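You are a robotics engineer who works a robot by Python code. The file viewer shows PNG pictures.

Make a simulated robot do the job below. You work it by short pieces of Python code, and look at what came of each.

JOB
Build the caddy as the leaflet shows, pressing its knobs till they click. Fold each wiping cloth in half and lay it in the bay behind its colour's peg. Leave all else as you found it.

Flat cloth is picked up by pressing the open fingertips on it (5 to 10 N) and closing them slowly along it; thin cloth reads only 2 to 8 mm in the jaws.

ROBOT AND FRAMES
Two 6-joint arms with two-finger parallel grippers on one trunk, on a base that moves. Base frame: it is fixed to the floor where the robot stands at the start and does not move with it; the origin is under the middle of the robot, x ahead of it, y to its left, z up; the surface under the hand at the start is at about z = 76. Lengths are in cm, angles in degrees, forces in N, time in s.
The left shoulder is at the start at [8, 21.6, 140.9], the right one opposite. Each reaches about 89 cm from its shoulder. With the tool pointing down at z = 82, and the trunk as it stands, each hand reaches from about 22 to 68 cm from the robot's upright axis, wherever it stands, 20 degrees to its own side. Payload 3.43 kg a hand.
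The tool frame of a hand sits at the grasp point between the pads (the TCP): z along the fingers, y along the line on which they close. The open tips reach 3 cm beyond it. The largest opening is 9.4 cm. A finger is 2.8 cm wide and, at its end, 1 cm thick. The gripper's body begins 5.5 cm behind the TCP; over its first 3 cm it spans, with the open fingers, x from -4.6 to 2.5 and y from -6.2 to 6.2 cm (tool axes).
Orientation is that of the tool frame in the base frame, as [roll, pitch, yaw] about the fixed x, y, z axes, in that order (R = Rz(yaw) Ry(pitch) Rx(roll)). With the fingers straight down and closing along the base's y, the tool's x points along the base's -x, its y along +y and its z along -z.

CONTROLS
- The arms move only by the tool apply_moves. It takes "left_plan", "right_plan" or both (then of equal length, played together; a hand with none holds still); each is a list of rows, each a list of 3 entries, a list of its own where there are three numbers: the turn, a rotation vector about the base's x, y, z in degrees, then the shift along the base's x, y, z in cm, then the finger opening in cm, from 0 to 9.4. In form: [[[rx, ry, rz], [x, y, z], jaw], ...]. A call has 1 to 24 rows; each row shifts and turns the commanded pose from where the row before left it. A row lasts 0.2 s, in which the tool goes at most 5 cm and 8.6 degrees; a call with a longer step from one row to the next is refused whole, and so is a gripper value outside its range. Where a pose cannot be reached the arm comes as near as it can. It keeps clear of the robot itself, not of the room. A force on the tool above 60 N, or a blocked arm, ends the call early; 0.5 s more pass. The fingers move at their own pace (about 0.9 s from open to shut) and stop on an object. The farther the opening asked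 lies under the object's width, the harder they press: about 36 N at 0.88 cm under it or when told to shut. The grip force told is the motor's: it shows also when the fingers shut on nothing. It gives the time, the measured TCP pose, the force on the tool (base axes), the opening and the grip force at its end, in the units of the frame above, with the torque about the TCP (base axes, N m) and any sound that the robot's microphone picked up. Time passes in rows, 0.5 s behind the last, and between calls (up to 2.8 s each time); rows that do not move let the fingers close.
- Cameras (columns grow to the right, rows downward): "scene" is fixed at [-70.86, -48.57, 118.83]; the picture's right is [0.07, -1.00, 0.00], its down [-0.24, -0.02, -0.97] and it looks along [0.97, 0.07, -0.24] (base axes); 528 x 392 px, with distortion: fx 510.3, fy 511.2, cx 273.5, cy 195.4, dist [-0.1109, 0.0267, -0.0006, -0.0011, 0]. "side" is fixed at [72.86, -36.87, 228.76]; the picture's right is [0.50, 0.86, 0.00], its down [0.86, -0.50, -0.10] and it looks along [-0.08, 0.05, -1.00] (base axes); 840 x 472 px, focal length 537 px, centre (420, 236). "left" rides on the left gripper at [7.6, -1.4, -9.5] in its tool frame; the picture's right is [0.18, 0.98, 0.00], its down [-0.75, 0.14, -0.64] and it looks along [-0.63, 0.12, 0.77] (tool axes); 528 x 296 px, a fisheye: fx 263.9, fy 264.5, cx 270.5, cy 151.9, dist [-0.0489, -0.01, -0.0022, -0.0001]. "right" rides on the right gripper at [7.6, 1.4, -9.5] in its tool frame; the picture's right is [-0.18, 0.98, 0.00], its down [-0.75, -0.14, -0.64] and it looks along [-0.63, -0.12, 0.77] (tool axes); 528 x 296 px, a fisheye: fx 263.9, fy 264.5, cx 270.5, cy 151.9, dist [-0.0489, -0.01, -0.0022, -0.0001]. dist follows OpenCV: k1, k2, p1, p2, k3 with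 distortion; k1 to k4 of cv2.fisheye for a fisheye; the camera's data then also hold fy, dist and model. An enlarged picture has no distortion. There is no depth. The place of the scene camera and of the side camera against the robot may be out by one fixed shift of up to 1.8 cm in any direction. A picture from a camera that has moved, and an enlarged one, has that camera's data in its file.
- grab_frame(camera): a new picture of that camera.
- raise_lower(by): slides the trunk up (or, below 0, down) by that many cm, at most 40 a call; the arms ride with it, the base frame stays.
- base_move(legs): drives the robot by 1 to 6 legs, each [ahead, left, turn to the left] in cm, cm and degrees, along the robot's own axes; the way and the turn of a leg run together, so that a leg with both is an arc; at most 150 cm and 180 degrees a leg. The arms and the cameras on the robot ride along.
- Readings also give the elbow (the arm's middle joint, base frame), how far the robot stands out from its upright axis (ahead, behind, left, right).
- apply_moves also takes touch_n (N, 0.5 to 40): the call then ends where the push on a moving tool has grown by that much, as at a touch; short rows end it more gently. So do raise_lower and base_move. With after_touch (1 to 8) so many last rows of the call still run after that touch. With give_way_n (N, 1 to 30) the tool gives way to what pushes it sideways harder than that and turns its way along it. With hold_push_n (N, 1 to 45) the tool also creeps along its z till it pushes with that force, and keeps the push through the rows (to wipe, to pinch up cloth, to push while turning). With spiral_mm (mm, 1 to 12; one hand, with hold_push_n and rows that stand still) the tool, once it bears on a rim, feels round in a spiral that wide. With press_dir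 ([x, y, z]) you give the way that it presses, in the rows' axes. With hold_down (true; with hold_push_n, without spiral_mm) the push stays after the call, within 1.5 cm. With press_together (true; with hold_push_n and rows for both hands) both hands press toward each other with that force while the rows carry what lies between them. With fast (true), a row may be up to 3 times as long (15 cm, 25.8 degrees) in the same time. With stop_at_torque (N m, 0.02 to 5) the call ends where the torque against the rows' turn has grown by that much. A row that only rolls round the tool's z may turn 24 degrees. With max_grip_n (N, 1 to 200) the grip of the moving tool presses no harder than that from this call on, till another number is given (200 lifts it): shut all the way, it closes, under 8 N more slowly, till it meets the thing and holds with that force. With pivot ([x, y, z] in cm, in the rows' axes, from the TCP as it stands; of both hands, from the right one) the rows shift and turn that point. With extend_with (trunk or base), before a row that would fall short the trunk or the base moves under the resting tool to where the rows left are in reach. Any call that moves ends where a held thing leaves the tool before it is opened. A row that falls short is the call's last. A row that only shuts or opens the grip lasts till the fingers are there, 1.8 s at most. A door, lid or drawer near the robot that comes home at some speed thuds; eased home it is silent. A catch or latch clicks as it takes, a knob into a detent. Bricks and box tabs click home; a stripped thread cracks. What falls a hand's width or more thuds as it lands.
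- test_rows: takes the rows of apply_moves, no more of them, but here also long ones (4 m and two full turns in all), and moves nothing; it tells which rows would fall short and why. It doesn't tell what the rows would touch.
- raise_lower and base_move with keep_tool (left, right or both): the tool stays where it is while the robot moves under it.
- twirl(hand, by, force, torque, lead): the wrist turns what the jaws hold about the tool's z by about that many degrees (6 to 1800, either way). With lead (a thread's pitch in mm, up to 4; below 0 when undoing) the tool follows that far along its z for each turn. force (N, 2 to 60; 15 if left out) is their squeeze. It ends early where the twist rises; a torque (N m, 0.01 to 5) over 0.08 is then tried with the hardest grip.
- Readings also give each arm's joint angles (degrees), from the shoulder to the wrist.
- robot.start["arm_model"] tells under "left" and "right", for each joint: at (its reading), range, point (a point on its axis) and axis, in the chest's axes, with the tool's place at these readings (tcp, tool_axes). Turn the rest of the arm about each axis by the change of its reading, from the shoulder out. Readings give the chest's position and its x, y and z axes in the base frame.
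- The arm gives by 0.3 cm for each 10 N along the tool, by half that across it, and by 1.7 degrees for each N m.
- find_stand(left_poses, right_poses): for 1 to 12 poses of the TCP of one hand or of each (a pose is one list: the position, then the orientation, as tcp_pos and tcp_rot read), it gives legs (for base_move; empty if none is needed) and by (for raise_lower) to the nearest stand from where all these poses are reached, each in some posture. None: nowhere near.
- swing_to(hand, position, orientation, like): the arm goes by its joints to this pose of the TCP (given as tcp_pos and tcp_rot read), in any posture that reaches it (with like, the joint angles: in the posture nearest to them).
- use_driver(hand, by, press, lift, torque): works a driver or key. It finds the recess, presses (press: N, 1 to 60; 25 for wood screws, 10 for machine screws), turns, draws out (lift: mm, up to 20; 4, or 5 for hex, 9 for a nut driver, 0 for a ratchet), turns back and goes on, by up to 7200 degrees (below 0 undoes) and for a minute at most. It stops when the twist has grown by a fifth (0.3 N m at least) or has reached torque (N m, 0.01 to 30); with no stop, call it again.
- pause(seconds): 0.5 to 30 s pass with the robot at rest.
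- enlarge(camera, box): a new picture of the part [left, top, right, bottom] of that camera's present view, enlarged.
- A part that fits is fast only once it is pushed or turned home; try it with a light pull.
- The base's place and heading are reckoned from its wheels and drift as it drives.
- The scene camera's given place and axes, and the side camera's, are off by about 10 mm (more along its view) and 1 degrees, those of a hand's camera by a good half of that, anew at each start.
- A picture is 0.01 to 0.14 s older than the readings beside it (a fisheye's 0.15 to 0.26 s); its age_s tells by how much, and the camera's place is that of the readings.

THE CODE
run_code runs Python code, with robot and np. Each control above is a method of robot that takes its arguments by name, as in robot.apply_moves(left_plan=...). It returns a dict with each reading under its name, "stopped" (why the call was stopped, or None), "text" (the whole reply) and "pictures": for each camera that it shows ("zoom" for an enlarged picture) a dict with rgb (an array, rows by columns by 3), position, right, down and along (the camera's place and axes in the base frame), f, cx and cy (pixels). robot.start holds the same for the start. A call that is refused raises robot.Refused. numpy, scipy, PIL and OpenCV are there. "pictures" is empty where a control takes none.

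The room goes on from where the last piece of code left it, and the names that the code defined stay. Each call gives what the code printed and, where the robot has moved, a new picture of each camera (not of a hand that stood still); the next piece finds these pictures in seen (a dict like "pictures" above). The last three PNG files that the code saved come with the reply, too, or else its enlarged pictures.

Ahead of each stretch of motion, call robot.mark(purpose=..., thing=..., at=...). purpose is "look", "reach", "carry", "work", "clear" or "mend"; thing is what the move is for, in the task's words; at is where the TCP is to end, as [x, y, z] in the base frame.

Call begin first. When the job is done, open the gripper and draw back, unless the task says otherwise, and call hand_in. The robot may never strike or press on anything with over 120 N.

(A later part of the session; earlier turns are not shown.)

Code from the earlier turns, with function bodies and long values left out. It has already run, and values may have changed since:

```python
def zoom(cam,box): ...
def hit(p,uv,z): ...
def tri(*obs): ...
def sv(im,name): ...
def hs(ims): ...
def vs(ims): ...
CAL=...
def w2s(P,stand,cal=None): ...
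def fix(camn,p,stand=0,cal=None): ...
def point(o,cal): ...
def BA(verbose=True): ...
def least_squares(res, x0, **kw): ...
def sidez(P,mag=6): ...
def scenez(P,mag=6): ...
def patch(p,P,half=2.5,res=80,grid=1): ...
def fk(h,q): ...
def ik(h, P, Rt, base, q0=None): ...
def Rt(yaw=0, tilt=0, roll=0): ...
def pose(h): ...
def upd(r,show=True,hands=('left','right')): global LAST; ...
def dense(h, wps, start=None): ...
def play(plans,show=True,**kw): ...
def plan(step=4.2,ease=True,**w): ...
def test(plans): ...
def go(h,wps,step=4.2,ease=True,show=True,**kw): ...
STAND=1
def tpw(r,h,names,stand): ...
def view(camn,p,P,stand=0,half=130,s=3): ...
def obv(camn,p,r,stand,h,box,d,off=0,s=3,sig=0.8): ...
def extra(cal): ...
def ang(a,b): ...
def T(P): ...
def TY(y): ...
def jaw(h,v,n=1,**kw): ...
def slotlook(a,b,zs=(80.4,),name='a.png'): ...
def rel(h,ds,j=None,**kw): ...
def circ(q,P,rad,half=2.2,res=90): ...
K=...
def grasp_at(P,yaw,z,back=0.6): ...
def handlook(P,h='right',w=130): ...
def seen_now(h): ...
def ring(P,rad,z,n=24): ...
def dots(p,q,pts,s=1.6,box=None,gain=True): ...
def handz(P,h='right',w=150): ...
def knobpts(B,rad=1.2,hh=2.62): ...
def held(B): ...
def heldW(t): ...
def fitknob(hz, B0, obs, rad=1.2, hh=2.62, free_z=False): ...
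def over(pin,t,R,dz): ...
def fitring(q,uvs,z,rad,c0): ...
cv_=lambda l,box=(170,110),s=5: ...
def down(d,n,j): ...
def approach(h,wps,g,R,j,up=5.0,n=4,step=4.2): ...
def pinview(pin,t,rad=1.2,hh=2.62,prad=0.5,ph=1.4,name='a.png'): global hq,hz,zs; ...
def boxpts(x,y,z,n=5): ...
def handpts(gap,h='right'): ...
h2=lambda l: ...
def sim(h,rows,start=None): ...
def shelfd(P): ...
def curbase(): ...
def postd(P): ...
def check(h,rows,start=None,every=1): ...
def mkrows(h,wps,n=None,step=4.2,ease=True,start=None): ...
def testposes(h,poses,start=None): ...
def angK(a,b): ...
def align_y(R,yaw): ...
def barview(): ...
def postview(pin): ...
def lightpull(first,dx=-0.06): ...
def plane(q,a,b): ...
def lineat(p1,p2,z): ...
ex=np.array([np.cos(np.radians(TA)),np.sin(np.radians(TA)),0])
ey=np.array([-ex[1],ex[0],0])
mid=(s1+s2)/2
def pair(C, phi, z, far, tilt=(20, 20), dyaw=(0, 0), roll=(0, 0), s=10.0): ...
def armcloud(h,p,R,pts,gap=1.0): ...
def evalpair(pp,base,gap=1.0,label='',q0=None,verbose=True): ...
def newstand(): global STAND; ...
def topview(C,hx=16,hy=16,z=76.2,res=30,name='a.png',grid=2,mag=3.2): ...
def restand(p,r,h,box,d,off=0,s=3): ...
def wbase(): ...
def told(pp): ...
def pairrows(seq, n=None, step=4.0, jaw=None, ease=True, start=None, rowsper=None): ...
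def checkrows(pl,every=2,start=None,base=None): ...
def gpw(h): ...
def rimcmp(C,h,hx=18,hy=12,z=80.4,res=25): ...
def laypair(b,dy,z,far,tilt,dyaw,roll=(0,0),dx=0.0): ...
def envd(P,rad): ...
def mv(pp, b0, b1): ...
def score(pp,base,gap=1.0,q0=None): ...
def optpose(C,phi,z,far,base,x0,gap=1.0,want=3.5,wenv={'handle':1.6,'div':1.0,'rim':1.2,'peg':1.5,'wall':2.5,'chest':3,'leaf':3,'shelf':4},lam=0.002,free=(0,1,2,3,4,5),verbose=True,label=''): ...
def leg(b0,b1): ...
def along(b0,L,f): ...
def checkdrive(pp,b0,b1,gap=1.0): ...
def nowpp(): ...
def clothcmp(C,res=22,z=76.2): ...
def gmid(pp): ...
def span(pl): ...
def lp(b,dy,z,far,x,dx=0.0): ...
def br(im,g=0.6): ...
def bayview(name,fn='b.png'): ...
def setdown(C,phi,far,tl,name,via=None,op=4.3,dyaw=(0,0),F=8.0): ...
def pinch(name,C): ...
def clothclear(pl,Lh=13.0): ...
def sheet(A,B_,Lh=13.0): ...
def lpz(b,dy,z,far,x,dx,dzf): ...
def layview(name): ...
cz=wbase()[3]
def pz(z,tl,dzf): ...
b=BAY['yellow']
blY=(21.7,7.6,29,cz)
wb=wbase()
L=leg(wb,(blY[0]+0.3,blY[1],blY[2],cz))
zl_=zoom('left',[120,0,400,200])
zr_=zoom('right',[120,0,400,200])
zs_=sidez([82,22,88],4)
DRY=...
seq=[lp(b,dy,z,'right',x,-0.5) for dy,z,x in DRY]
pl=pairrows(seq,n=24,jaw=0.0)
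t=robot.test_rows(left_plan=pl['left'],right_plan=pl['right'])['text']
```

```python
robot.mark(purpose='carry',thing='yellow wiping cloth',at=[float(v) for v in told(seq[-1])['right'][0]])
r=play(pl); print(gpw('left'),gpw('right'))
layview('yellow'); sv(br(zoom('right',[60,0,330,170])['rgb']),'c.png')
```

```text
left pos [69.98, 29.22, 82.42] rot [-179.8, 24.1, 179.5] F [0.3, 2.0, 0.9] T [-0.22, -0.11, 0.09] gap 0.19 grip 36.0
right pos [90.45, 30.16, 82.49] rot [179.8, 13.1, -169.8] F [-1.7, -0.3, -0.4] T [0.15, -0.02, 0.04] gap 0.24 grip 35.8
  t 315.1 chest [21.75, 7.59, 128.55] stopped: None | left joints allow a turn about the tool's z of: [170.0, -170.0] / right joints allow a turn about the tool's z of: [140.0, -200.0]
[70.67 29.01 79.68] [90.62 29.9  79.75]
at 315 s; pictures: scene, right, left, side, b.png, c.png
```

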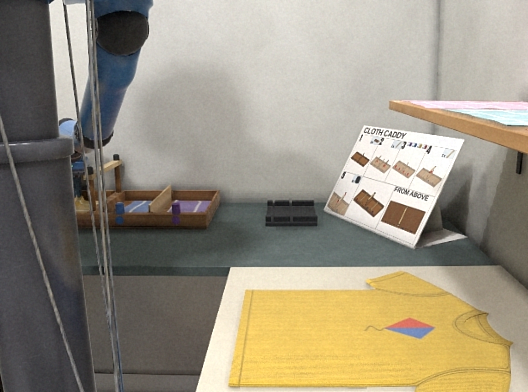

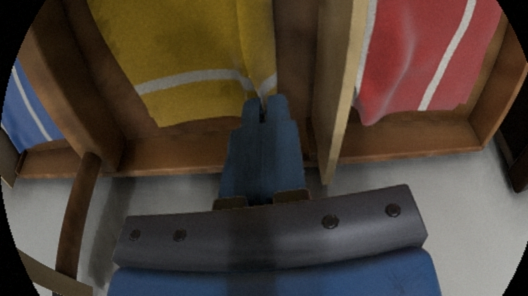

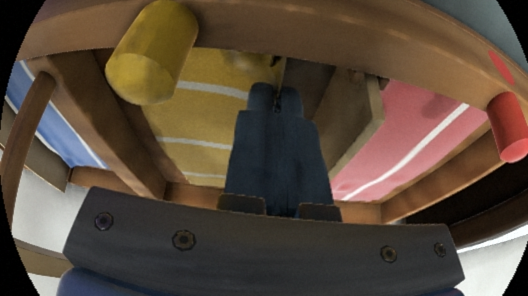

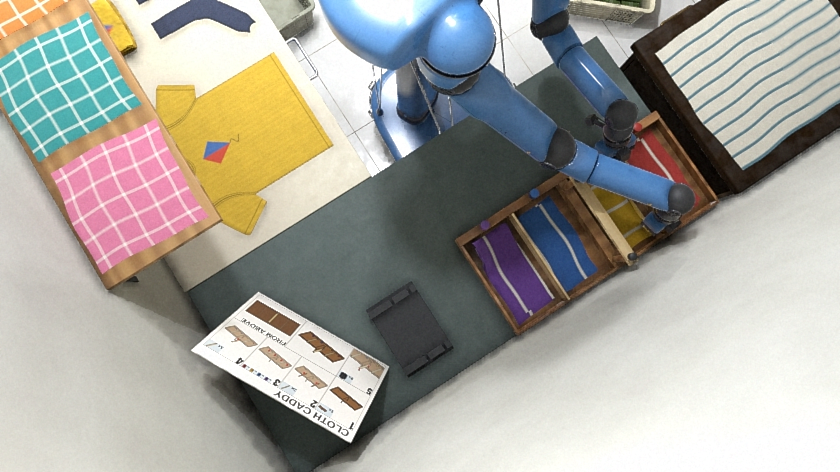

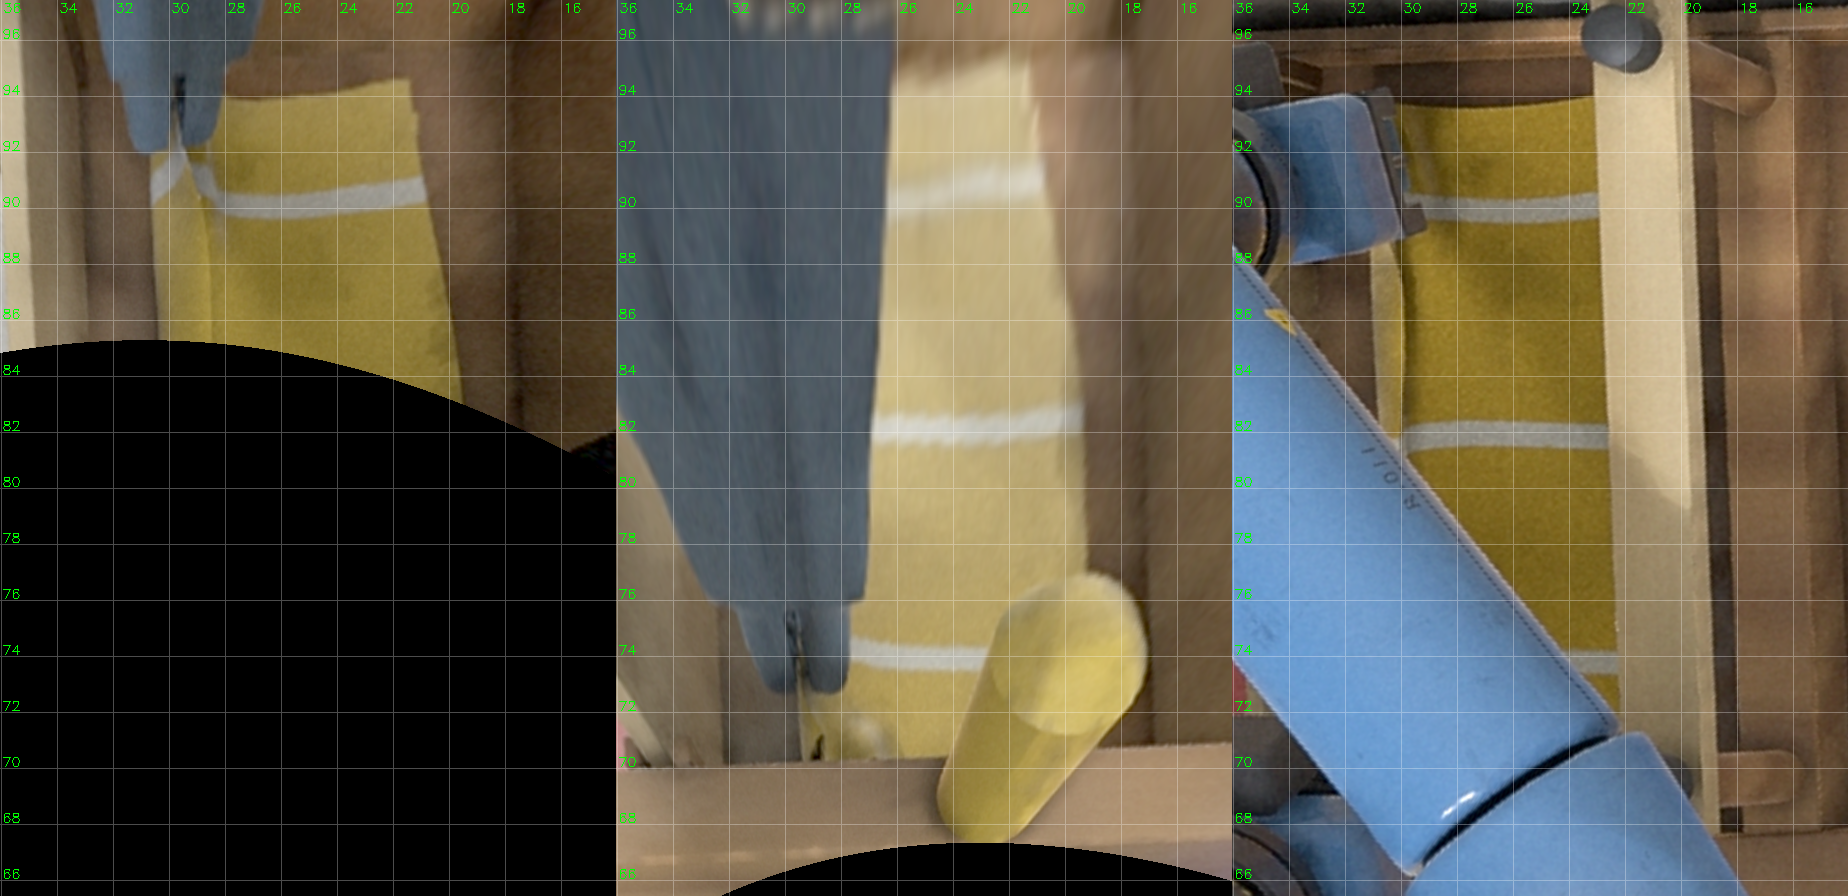

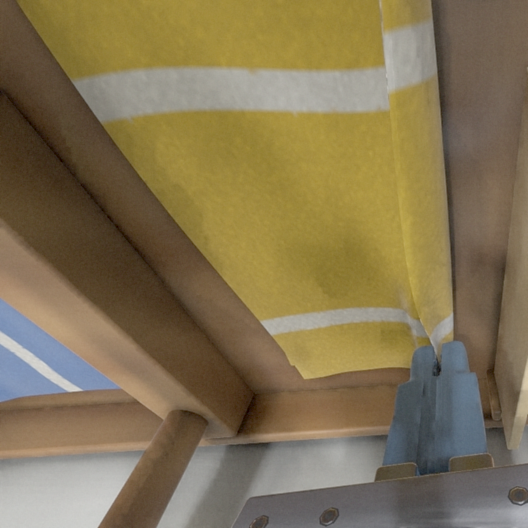

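```python
wb=wbase()
for x in[(13,24,3,0,-18,-18),(16,24,3,0,-18,-18),(13,24,0,0,-14,-16),(18,24,2,0,-22,-20)]:
    evalpair(pair((b+ey*4.55-ex*0.45)[:2],2.4,81.2,'right',x[0:2],x[2:4],x[4:6],10.1),wb,1.4,str(x))
```

```text
(13, 24, 3, 0, -18, -18) L e0.0 [-21.  15.  95.  20. -87.  -6.] R e0.7 [-15.  62.  12. -23. -76.  46.] arms 6.6 {'wall': 2.8, 'div': 0.5, 'rim': 2.0, 'peg': 2.7}
(16, 24, 3, 0, -18, -18) L e0.0 [-21.  15.  95.  20. -87.  -6.] R e0.1 [-15.  62.  12. -25. -75.  48.] arms 5.9 {'wall': 3.3, 'div': 0.5, 'rim': 2.0, 'peg': 2.7}
(13, 24, 0, 0, -14, -16) L e0.0 [-22.  15.  95.  18. -87.  -5.] R e0.1 [-14.  62.  12. -20. -75.  47.] arms 7.0 {'wall': 2.7, 'div': 0.6, 'rim': 2.0, 'peg': 2.6}
(18, 24, 2, 0, -22, -20) L e0.0 [-20.  15.  94.  22. -87.  -7.] R e0.9 [-17.  61.  12. -29. -77.  52.] arms 5.5 {'wall': 3.5, 'div': 0.5, 'rim': 2.0, 'peg': 2.7}
at 315 s; pictures: none, as the robot has not moved
```

```python
for dy,z,x in[(4.3,81.6,(16,24,3,0,-12,-18)),(4.3,81.8,(17,24,2,0,-13,-18)),(4.2,81.8,(19,24,2,0,-15,-18))]:
    evalpair(pair((b+ey*dy-ex*0.45)[:2],2.4,z,'right',x[0:2],x[2:4],x[4:6],10.15),wb,1.4,str((dy,z,x)))
x=(16,24,3,0,-12,-18); tgt_=pair((b+ey*4.3-ex*0.45)[:2],2.4,81.6,'right',x[0:2],x[2:4],x[4:6],10.15)
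pl=pairrows([tgt_],n=5,jaw=0.0); checkrows(pl,1); t=robot.test_rows(left_plan=pl['left'],right_plan=pl['right'])['text']; print(t)
if t.startswith('every'):
    robot.mark(purpose='carry',thing='yellow wiping cloth',at=[float(v) for v in told(tgt_)['right'][0]])
    r=play(pl); print(gpw('left'),gpw('right'))
    layview('yellow'); sv(hs([br(zoom('right',[100,0,370,170])['rgb']),br(zoom('left',[140,0,400,170])['rgb'])]),'c.png')
```

```text
(4.3, 81.6, (16, 24, 3, 0, -12, -18)) L e0.0 [-22.  15.  96.  20. -88.  -5.] R e0.0 [-13.  50.  39. -19. -84.  40.] arms 6.0 {'wall': 3.3, 'div': 0.8, 'rim': 2.3, 'peg': 2.5}
(4.3, 81.8, (17, 24, 2, 0, -13, -18)) L e0.0 [-22.  15.  96.  20. -88.  -5.] R e0.0 [-14.  50.  39. -21. -84.  42.] arms 5.8 {'wall': 3.4, 'div': 0.8, 'rim': 2.3, 'peg': 2.5}
(4.2, 81.8, (19, 24, 2, 0, -15, -18)) L e0.0 [-22.  15.  96.  20. -88.  -5.] R e0.0 [-15.  50.  38. -24. -84.  44.] arms 5.4 {'wall': 3.7, 'div': 0.9, 'rim': 2.3, 'peg': 2.5}
0 L e0.0 [-29.  14.  96.   3. -85.  -0.] R e0.0 [-10.  44.  49.  -8. -82.  30.] arms 6.2 {'wall': 3.0, 'div': 1.6, 'rim': 2.1, 'peg': 2.3}
1 L e0.0 [-26.  14.  96.   9. -86.  -2.] R e0.0 [-11.  45.  46. -12. -83.  33.] arms 6.2 {'wall': 3.1, 'div': 1.6, 'rim': 2.1, 'peg': 2.7}
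2 L e0.0 [-24.  14.  96.  14. -87.  -4.] R e0.0 [-12.  47.  43. -16. -83.  36.] arms 6.1 {'wall': 3.2, 'div': 1.6, 'rim': 2.2, 'peg': 2.9}
3 L e0.0 [-23.  15.  96.  18. -88.  -5.] R e0.0 [-13.  49.  41. -18. -84.  39.] arms 6.1 {'wall': 3.3, 'div': 1.5, 'rim': 2.3, 'peg': 3.0}
4 L e0.0 [-22.  15.  96.  20. -88.  -5.] R e0.0 [-13.  50.  39. -19. -84.  40.] arms 6.0 {'wall': 3.3, 'div': 1.5, 'rim': 2.3, 'peg': 3.0}
every row is in reach
left pos [70.07, 29.94, 84.32] rot [-162.2, 24.4, -177.4] F [1.9, 3.4, 1.2] T [-0.42, -0.26, -0.07] gap 0.19 grip 36.0
right pos [90.54, 30.51, 84.36] rot [-167.7, 16.0, -174.5] F [-2.4, -0.6, -0.1] T [0.0, 0.03, -0.05] gap 0.24 grip 36.5
  t 316.6 chest [21.73, 7.6, 128.55] stopped: None | left joints allow a turn about the tool's z of: [160.0, -170.0] / right joints allow a turn about the tool's z of: [130.0, -210.0]
[70.76 28.96 81.69] [90.88 29.72 81.67]
at 317 s; pictures: scene, right, left, side, b.png, c.png
```

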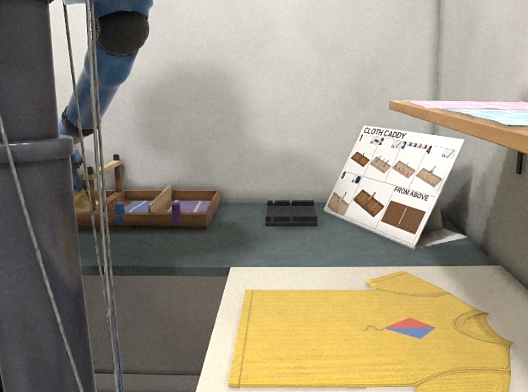

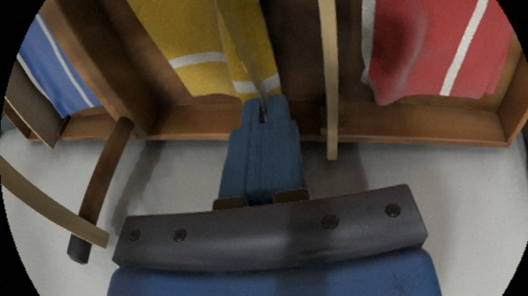

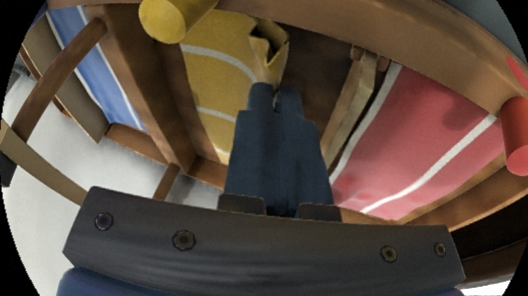

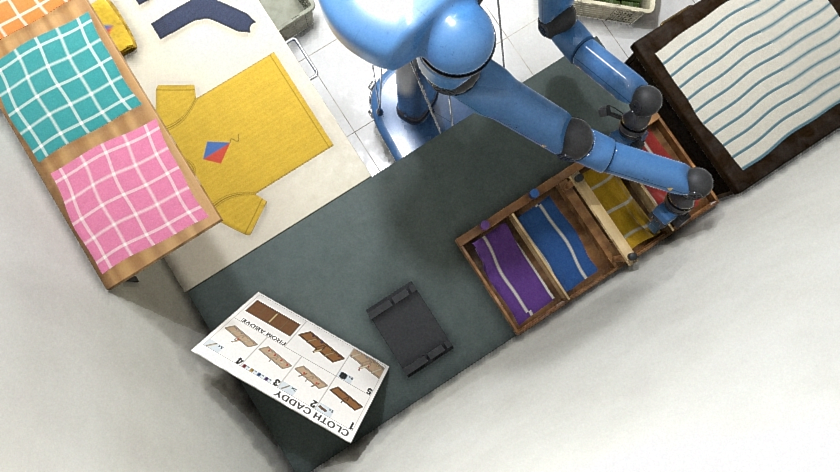

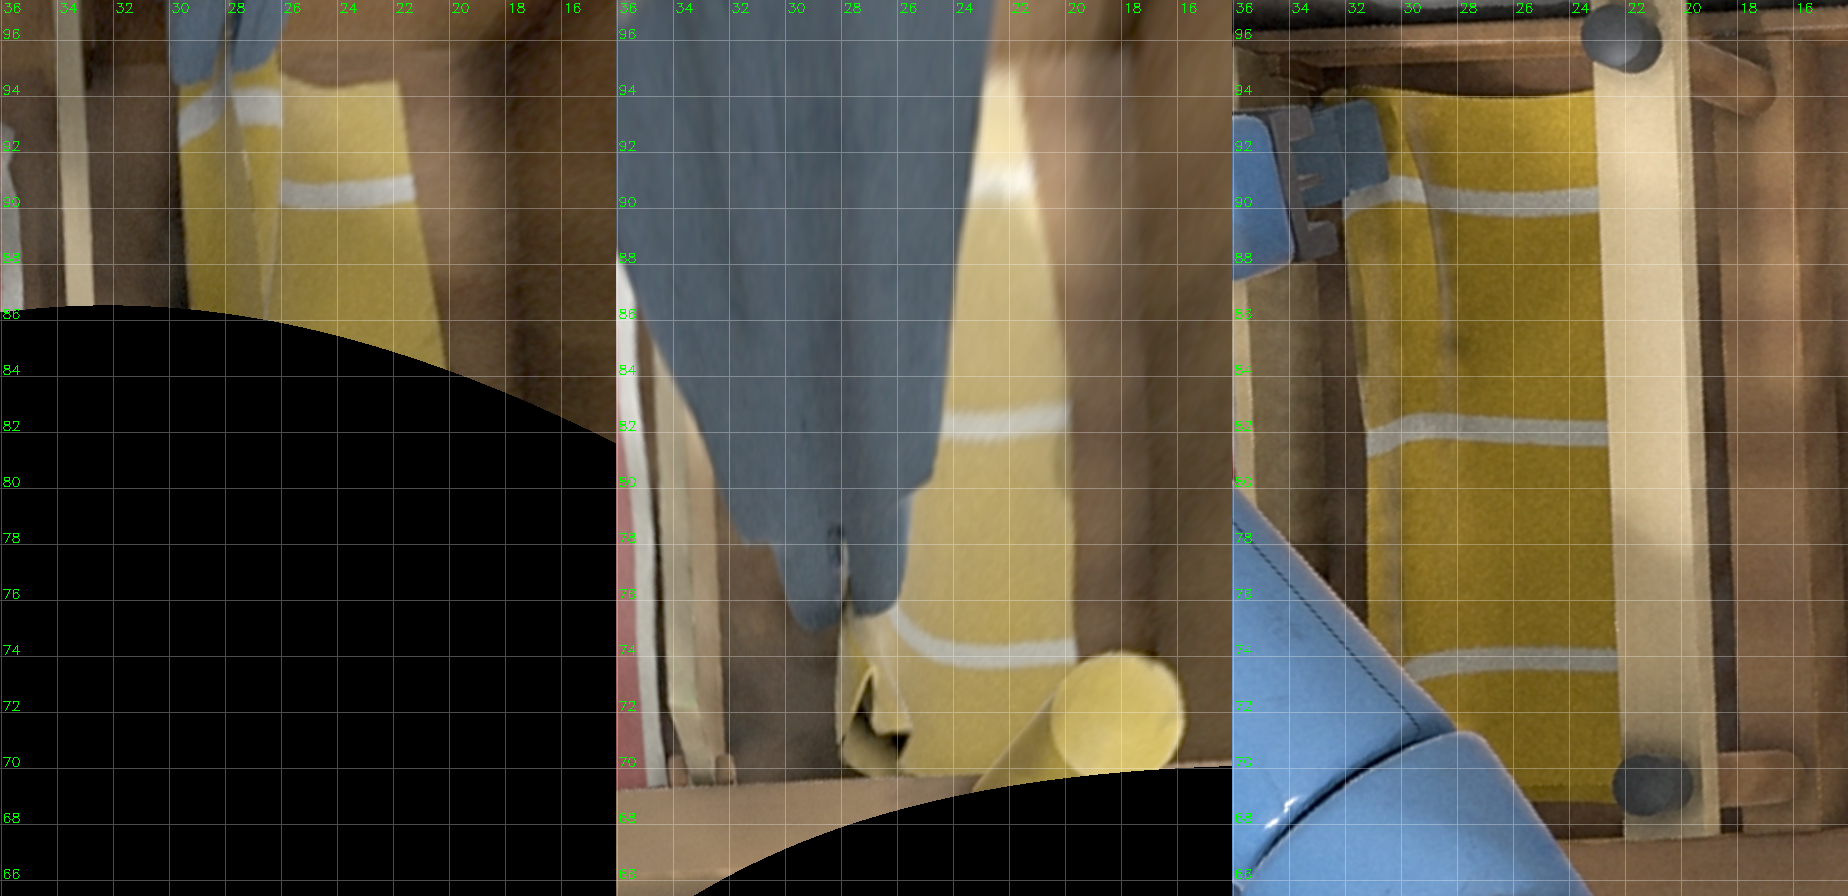

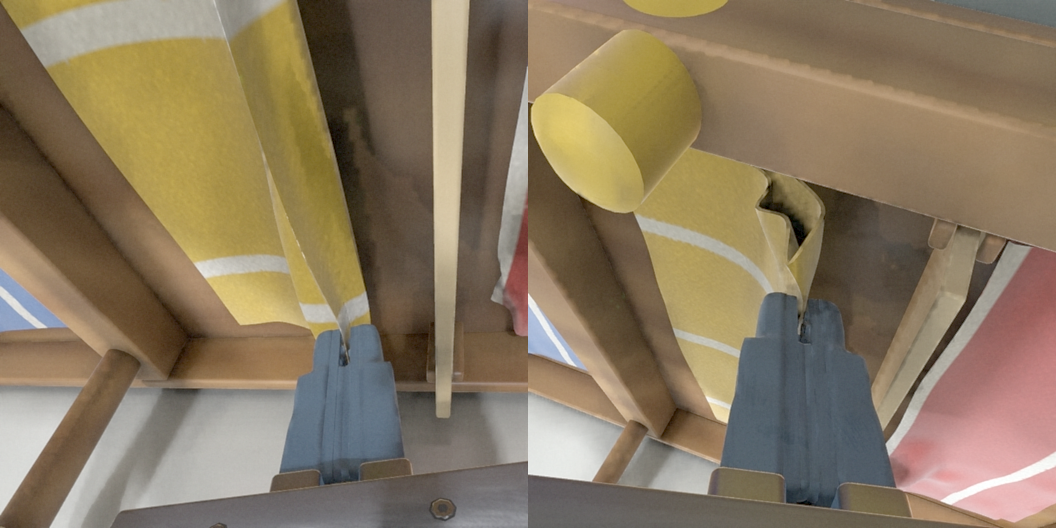

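```python
x=(14,24,3,0,-9,-10); tgt_=pair((b+ey*4.35-ex*0.45)[:2],2.4,79.8,'right',x[0:2],x[2:4],x[4:6],10.15)
evalpair(tgt_,wbase(),1.3,'open')
pl=pairrows([tgt_],n=5,jaw=0.0); checkrows(pl,2); t=robot.test_rows(left_plan=pl['left'],right_plan=pl['right'])['text']; print(t)
if t.startswith('every'):
    r=play(pl); print(gpw('left'),gpw('right'))
    layview('yellow'); sv(hs([br(zoom('right',[100,0,370,170])['rgb']),br(zoom('left',[140,0,400,170])['rgb'])]),'c.png')
```

```text
open L e0.0 [-26.  14.  95.  10. -85.  -2.] R e0.0 [-12.  50.  36. -16. -80.  39.] arms 6.6 {'wall': 3.0, 'div': 0.7, 'rim': 2.0, 'peg': 2.1}
0 L e0.0 [-22.  15.  96.  18. -87.  -5.] R e0.0 [-13.  50.  39. -19. -83.  40.] arms 6.1 {'wall': 3.3, 'div': 1.4, 'rim': 2.3, 'peg': 3.1}
2 L e0.0 [-25.  14.  95.  13. -86.  -3.] R e0.0 [-13.  50.  37. -17. -81.  39.] arms 6.4 {'wall': 3.1, 'div': 1.5, 'rim': 2.0, 'peg': 2.9}
4 L e0.0 [-26.  14.  95.  10. -85.  -2.] R e0.0 [-12.  50.  36. -16. -80.  39.] arms 6.6 {'wall': 3.0, 'div': 1.4, 'rim': 2.0, 'peg': 2.7}
every row is in reach
left pos [69.96, 29.56, 82.57] rot [-169.7, 24.1, -177.8] F [2.7, 0.6, 2.9] T [-0.02, -0.05, 0.43] gap 0.19 grip 35.9
right pos [90.65, 30.47, 82.48] rot [-171.0, 13.8, -174.6] F [-3.1, -0.8, 1.5] T [0.2, 0.32, 0.03] gap 0.24 grip 36.0
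  t 318.0 chest [21.73, 7.59, 128.55] stopped: None | left joints allow a turn about the tool's z of: [170.0, -170.0] / right joints allow a turn about the tool's z of: [130.0, -210.0]
[70.65 28.9  79.87] [90.88 29.82 79.77]
at 318 s; pictures: scene, right, left, side, b.png, c.png
```

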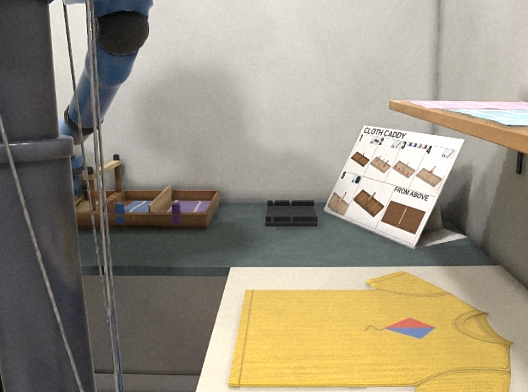

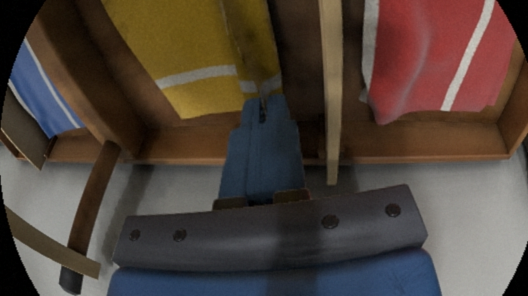

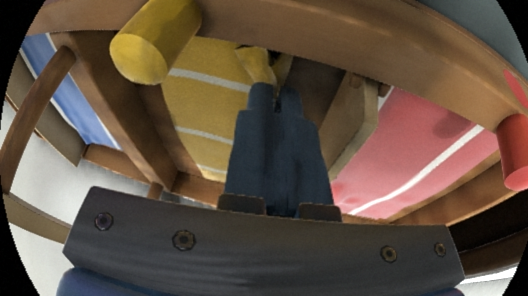

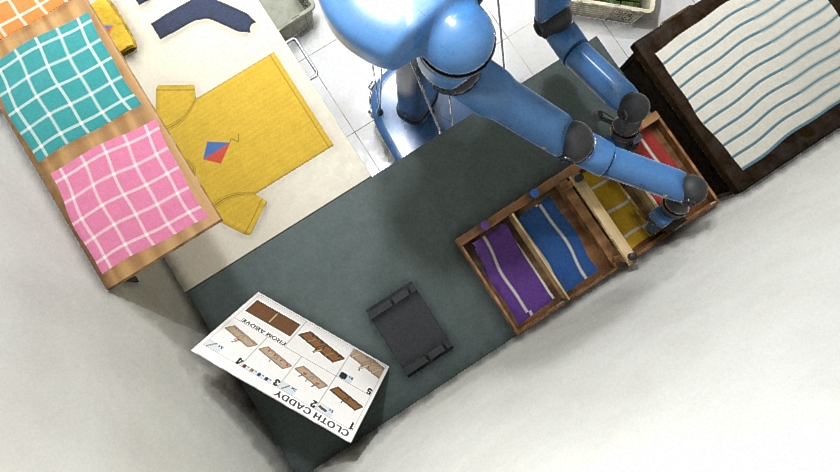

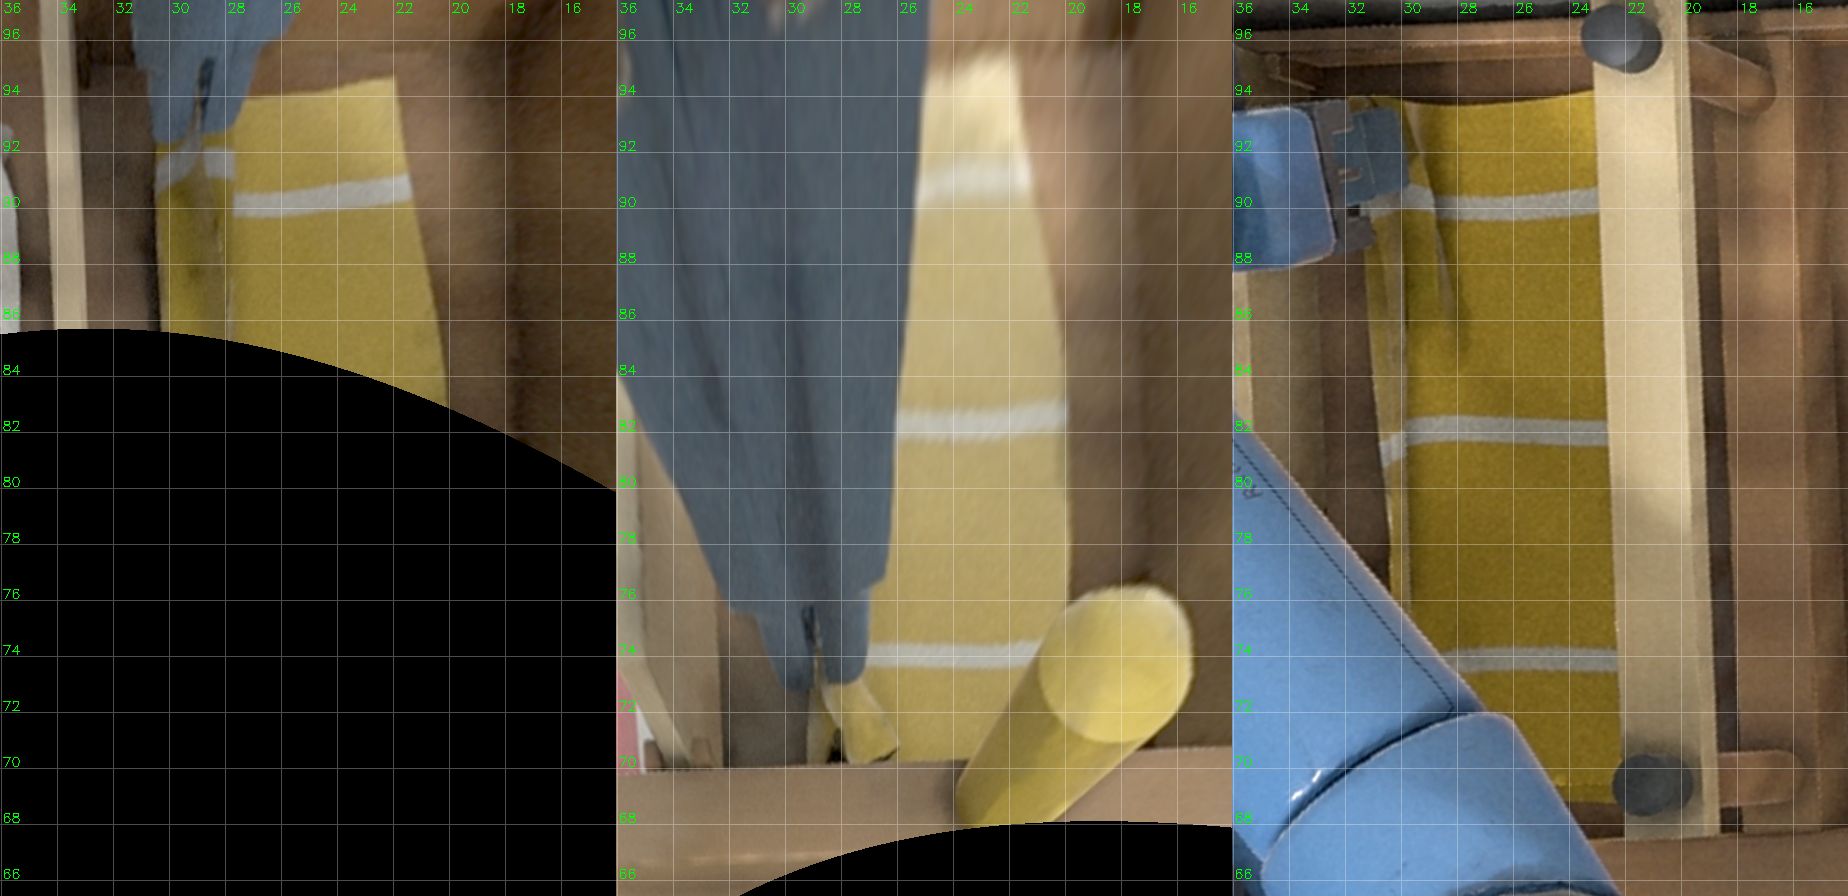

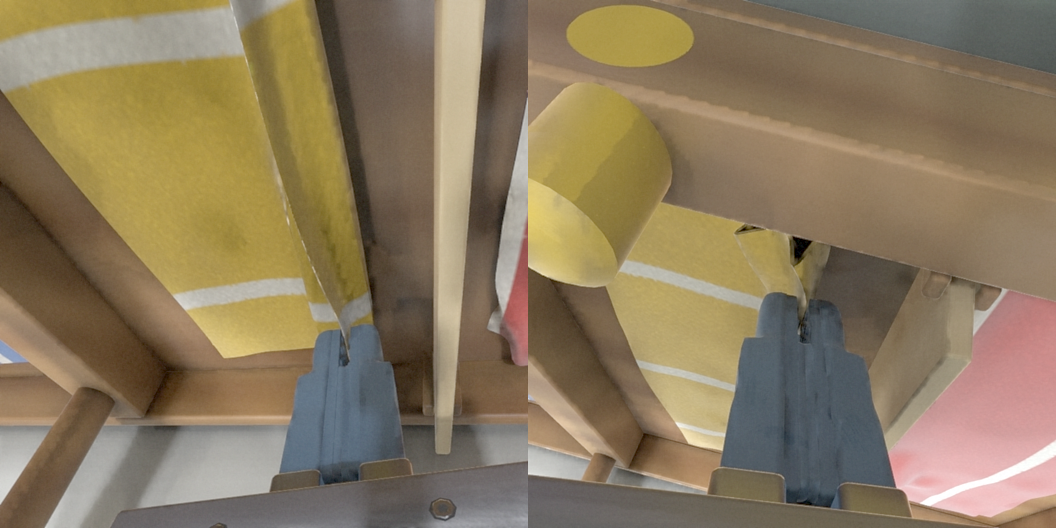

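```python
x=(13,24,3,0,-2,-2); tgt_=pair((b+ey*4.9-ex*0.45)[:2],2.4,80.2,'right',x[0:2],x[2:4],x[4:6],10.1)
evalpair(tgt_,wbase(),1.3,'open')
pl=pairrows([tgt_],n=3,jaw=0.0)
up=[[[0,0,0],[0,0,0],1.3]]+[[[0,0,0],d,1.3] for d in([0,0,1.2],[0,0,2.0],[-0.3,0.2,2.4],[-0.5,0.4,1.4])]
pl={h:pl[h]+up for h in pl}; checkrows(pl,1); t=robot.test_rows(left_plan=pl['left'],right_plan=pl['right'])['text']; print(t)
if t.startswith('every'):
    r=play({h:pl[h][:3] for h in pl})
    if not r['stopped']:
        robot.mark(purpose='clear',thing='yellow wiping cloth',at=[float(v) for v in pose('right')[0]+[-0.8,0.6,7]])
        r=play({h:pl[h][3:] for h in pl}); print(gpw('left'),gpw('right'))
    layview('yellow'); sv(hs([br(zoom('right',[100,0,370,170])['rgb']),br(zoom('left',[140,0,400,170])['rgb'])]),'c.png')
```

```text
open L e0.0 [-29.  14.  96.   1. -86.   2.] R e0.0 [-10.  46.  44.  -9. -81.  35.] arms 5.7 {'wall': 2.8, 'div': 0.6, 'rim': 2.0, 'peg': 2.2}
0 L e0.0 [-27.  14.  96.   8. -85.  -1.] R e0.0 [-12.  49.  39. -13. -81.  37.] arms 6.4 {'wall': 2.9, 'div': 1.4, 'rim': 2.0, 'peg': 2.7}
1 L e0.0 [-28.  14.  96.   4. -86.   1.] R e0.0 [-11.  47.  42. -11. -81.  36.] arms 6.1 {'wall': 2.9, 'div': 1.3, 'rim': 2.0, 'peg': 2.7}
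2 L e0.0 [-29.  14.  96.   1. -86.   2.] R e0.0 [-10.  46.  44.  -9. -81.  35.] arms 5.7 {'wall': 2.8, 'div': 1.3, 'rim': 2.0, 'peg': 2.7}
3 L e0.0 [-29.  14.  96.   1. -86.   2.] R e0.0 [-10.  46.  44.  -9. -81.  35.] arms 5.7 {'wall': 2.8, 'div': 0.6, 'rim': 2.0, 'peg': 2.2}
4 L e0.0 [-29.  14.  98.   1. -88.   2.] R e0.0 [-10.  46.  47.  -9. -83.  34.] arms 5.6 {'wall': 2.8, 'div': 0.8, 'rim': 2.3, 'peg': 2.6}
5 L e0.0 [-29.  15. 100.   1. -91.   3.] R e0.0 [-10.  46.  51.  -9. -87.  34.] arms 5.4 {'wall': 2.8, 'div': 1.3, 'rim': 3.7, 'peg': 3.1}
6 L e0.0 [-29.  16. 103.   1. -96.   2.] R e0.0 [-11.  46.  55.  -9. -91.  33.] arms 5.4 {'wall': 3.1, 'div': 2.9, 'peg': 4.0}
7 L e0.0 [-28.  16. 106.   1. -98.   2.] R e0.0 [-11.  46.  58.  -9. -94.  34.] arms 5.0 {'wall': 3.5, 'div': 4.1, 'peg': 4.7}
every row is in reach
left pos [70.04, 29.71, 82.85] rot [-177.9, 23.6, -177.2] F [2.1, 2.1, 0.9] T [-0.32, -0.17, 0.08] gap 0.19 grip 36.1
right pos [90.75, 30.55, 82.89] rot [-178.0, 13.1, -174.2] F [-2.9, -0.5, -0.3] T [0.19, -0.02, -0.06] gap 0.24 grip 35.8
  t 319.1 chest [21.76, 7.58, 128.55] stopped: None | left joints allow a turn about the tool's z of: [170.0, -170.0] / right joints allow a turn about the tool's z of: [130.0, -200.0]
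left pos [69.08, 30.32, 89.82] rot [-178.5, 23.6, -177.4] F [-1.5, 0.2, 0.9] T [0.0, -0.28, -0.04] gap 1.3 grip 0.1
right pos [90.03, 31.22, 89.84] rot [-177.9, 13.0, -174.2] F [-0.6, -0.1, 0.1] T [0.19, -0.26, 0.11] gap 1.35 grip 0.0
  t 320.9 chest [21.77, 7.6, 128.55] stopped: None | left joints allow a turn about the tool's z of: [170.0, -80.0] / right joints allow a turn about the tool's z of: [130.0, -200.0]
[69.75 30.06 87.08] [90.2  30.87 87.11]
at 321 s; pictures: scene, right, left, side, b.png, c.png
```

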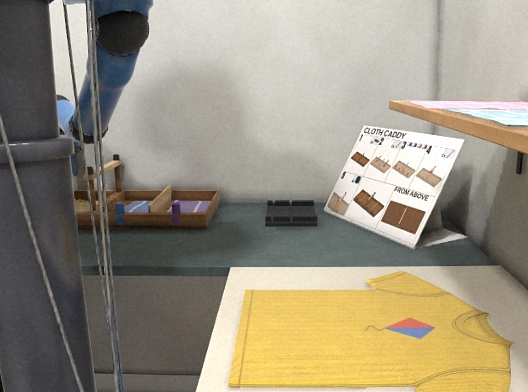

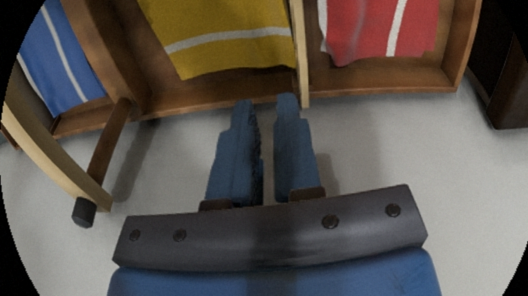

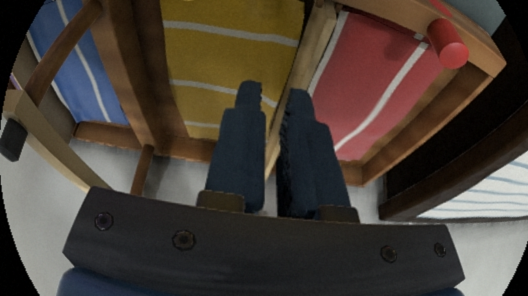

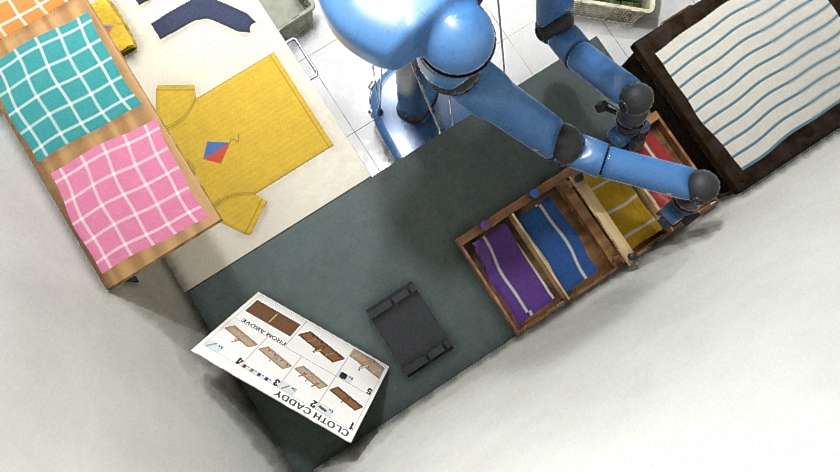

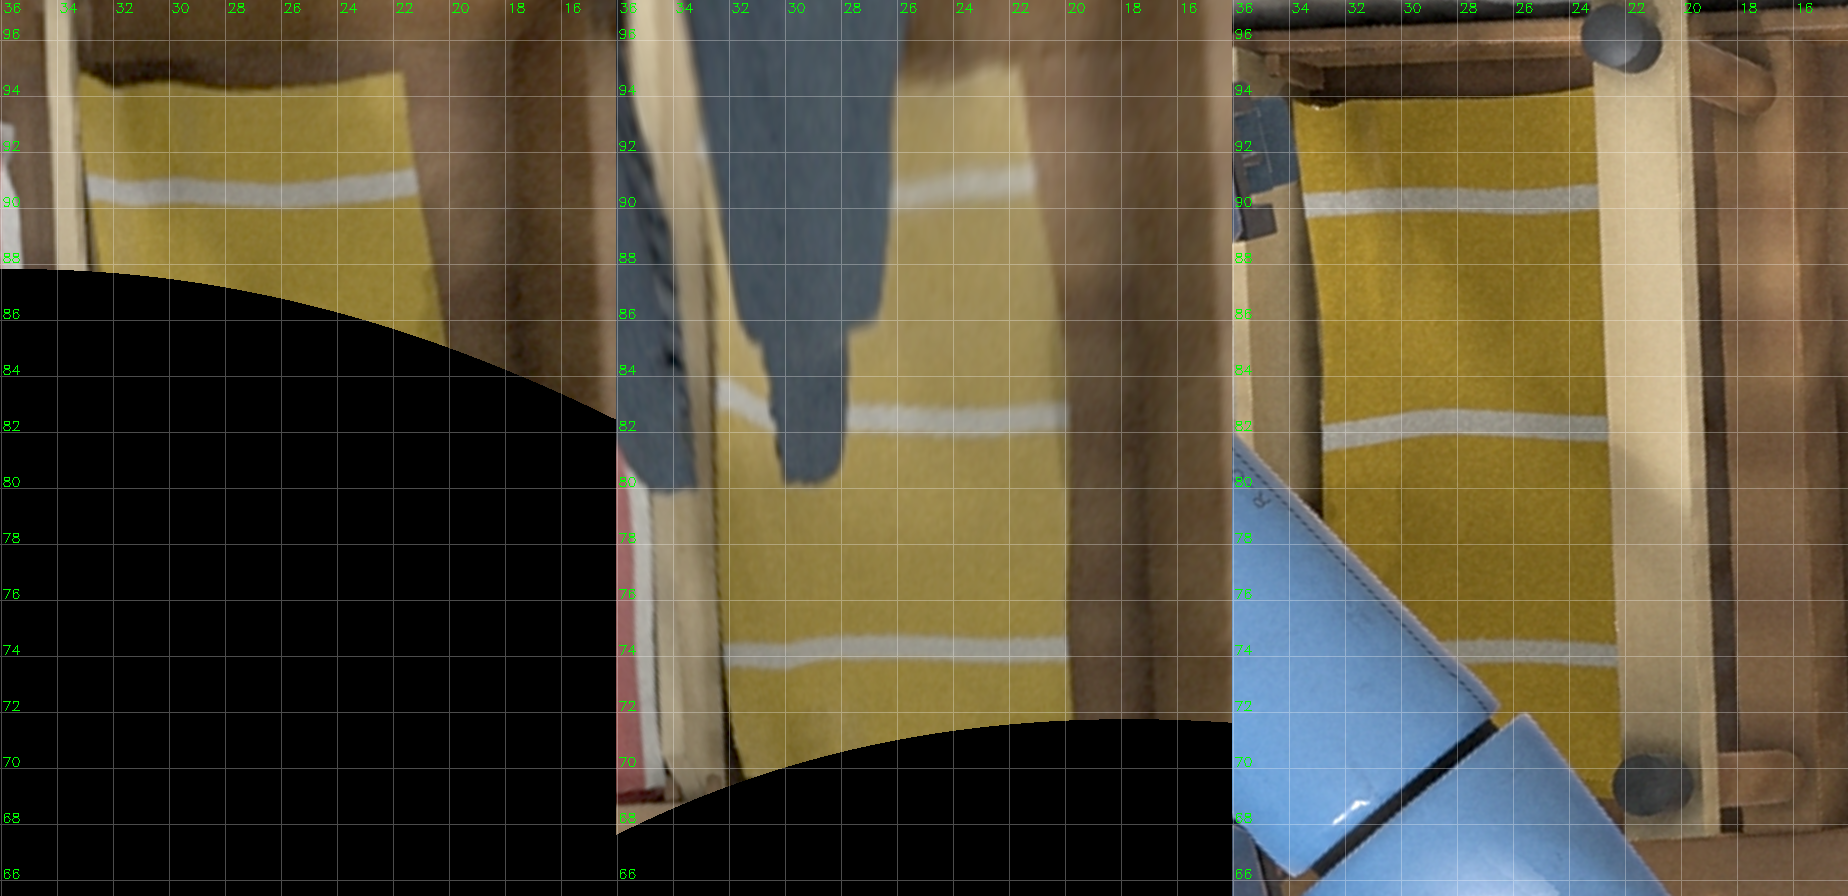

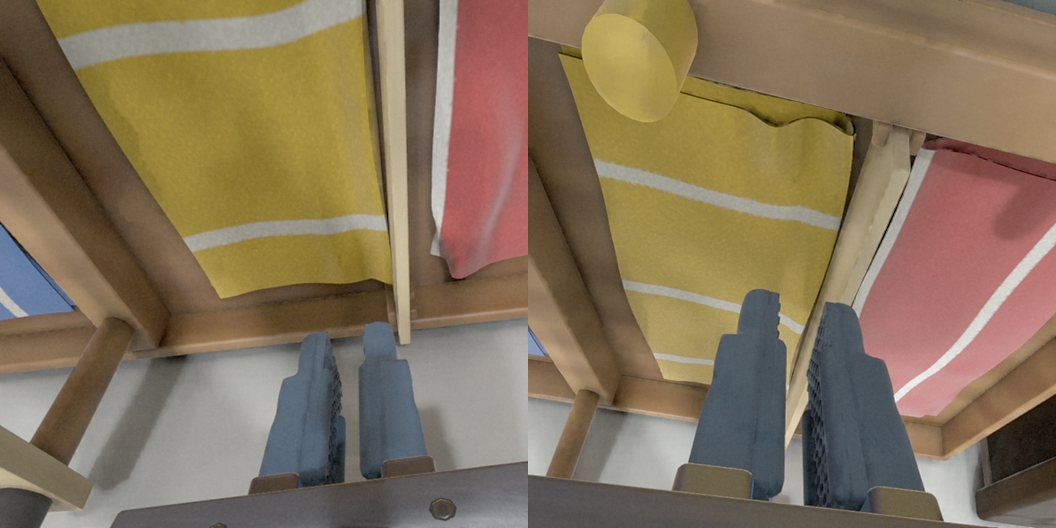

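```python
zr_=zoom('right',[300,0,400,85]); zl_=zoom('left',[300,100,390,180]); zs_=sidez([90,38,78],6)
sv(hs([br(zr_['rgb']),br(zl_['rgb'])]),'a.png'); sv(br(zs_['rgb'],0.7),'b.png')
print(seen_now('right')['position'],seen_now('left')['position'])
```

```text
[80.41 32.01 97.4 ] [58.27 28.72 95.51]
at 321 s; pictures: a.png, b.png
```

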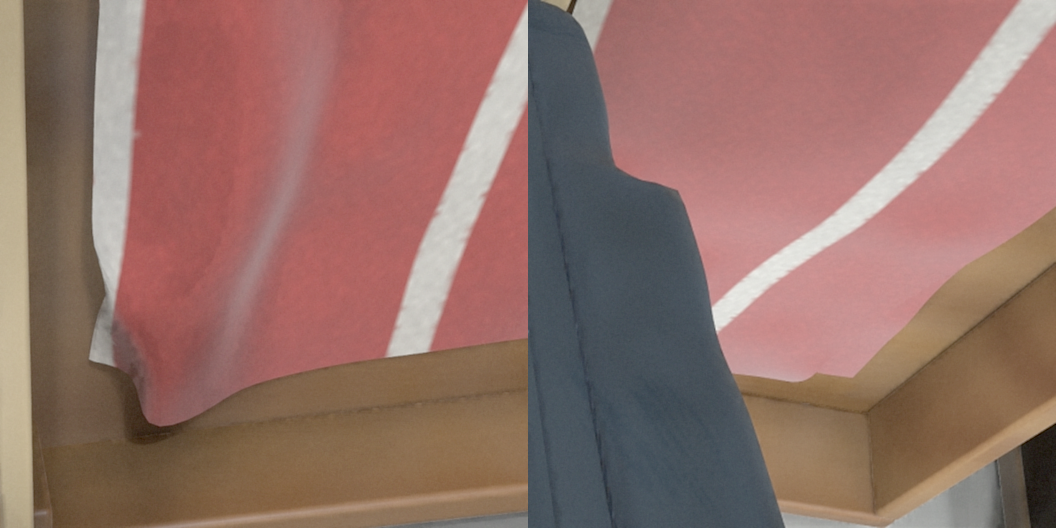

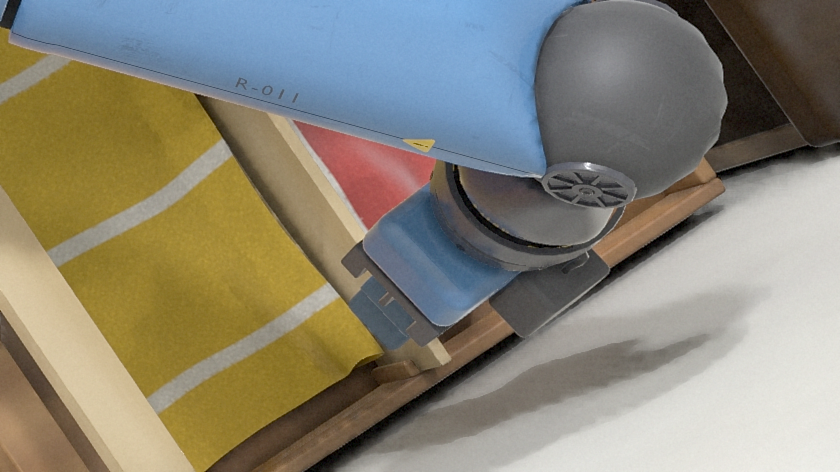

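```python
print(hit(fix('right',zr_,STAND),(160,425),79.0).round(1))
wl=[(T([65,35,96]),Rt(10,28),4.5),(T([52,48,102]),Rt(28,40),9.4)]
wr=[(T([85,31,97]),Rt(12,20),4.5),(T([60,24,104]),Rt(35,38),9.4)]
pl=plan(step=3.6,left=wl,right=wr); print(len(pl['left'])); checkrows(pl,1)
t=robot.test_rows(left_plan=pl['left'],right_plan=pl['right'])['text']; print(t)
```

```text
[93.6 37.  79. ]
11
0 L e0.0 [ -28.   16.  109.   -0. -100.    3.] R e0.0 [-12.  43.  66.  -9. -97.  32.] arms 4.7 {'wall': 4.7}
1 L e0.0 [ -27.   15.  114.   -1. -104.    3.] R e0.0 [ -13.   40.   77.  -10. -103.   29.] arms 5.0 {}
2 L e0.0 [ -25.   14.  120.   -2. -106.    4.] R e0.0 [ -15.   36.   88.  -11. -106.   27.] arms 4.3 {}
3 L e0.0 [ -23.   12.  125.   -3. -108.    4.] R e0.0 [ -18.   33.   98.  -12. -110.   24.] arms 3.9 {}
4 L e0.0 [ -20.   11.  129.   -4. -109.    4.] R e0.0 [ -20.   29.  108.  -13. -112.   22.] arms 5.1 {}
5 L e0.0 [ -18.    9.  134.   -4. -110.    3.] R e0.0 [ -23.   25.  116.  -14. -115.   20.] arms 7.6 {}
6 L e0.0 [ -14.    8.  138.   -4. -111.    3.] R e0.5 [ -26.   21.  125.  -15. -115.   18.] arms 8.2 {}
7 L e0.0 [ -10.    6.  141.   -3. -111.    2.] R e1.0 [ -29.   16.  132.  -17. -115.   17.] arms 9.2 {}
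8 L e0.0 [  -6.    4.  144.   -2. -110.    1.] R e1.1 [ -33.   11.  139.  -19. -115.   17.] arms 10.7 {}
9 L e0.0 [  -3.    3.  146.   -1. -109.    0.] R e1.1 [ -37.    8.  143.  -21. -115.   16.] arms 11.9 {}
10 L e0.0 [  -1.    2.  147.    0. -109.   -0.] R e1.1 [ -39.    6.  145.  -22. -115.   17.] arms 12.4 {}
right hand would fall short: row 7, 8 (row 7: joint 5 at its end (1 is at the shoulder); short by 1.1 cm and 1.0 degrees; the last pose is in reach with the trunk moved by 10.0 cm; with extend_with the robot looks for a place from which the rows are in reach)
at 321 s; pictures: scene, side
```

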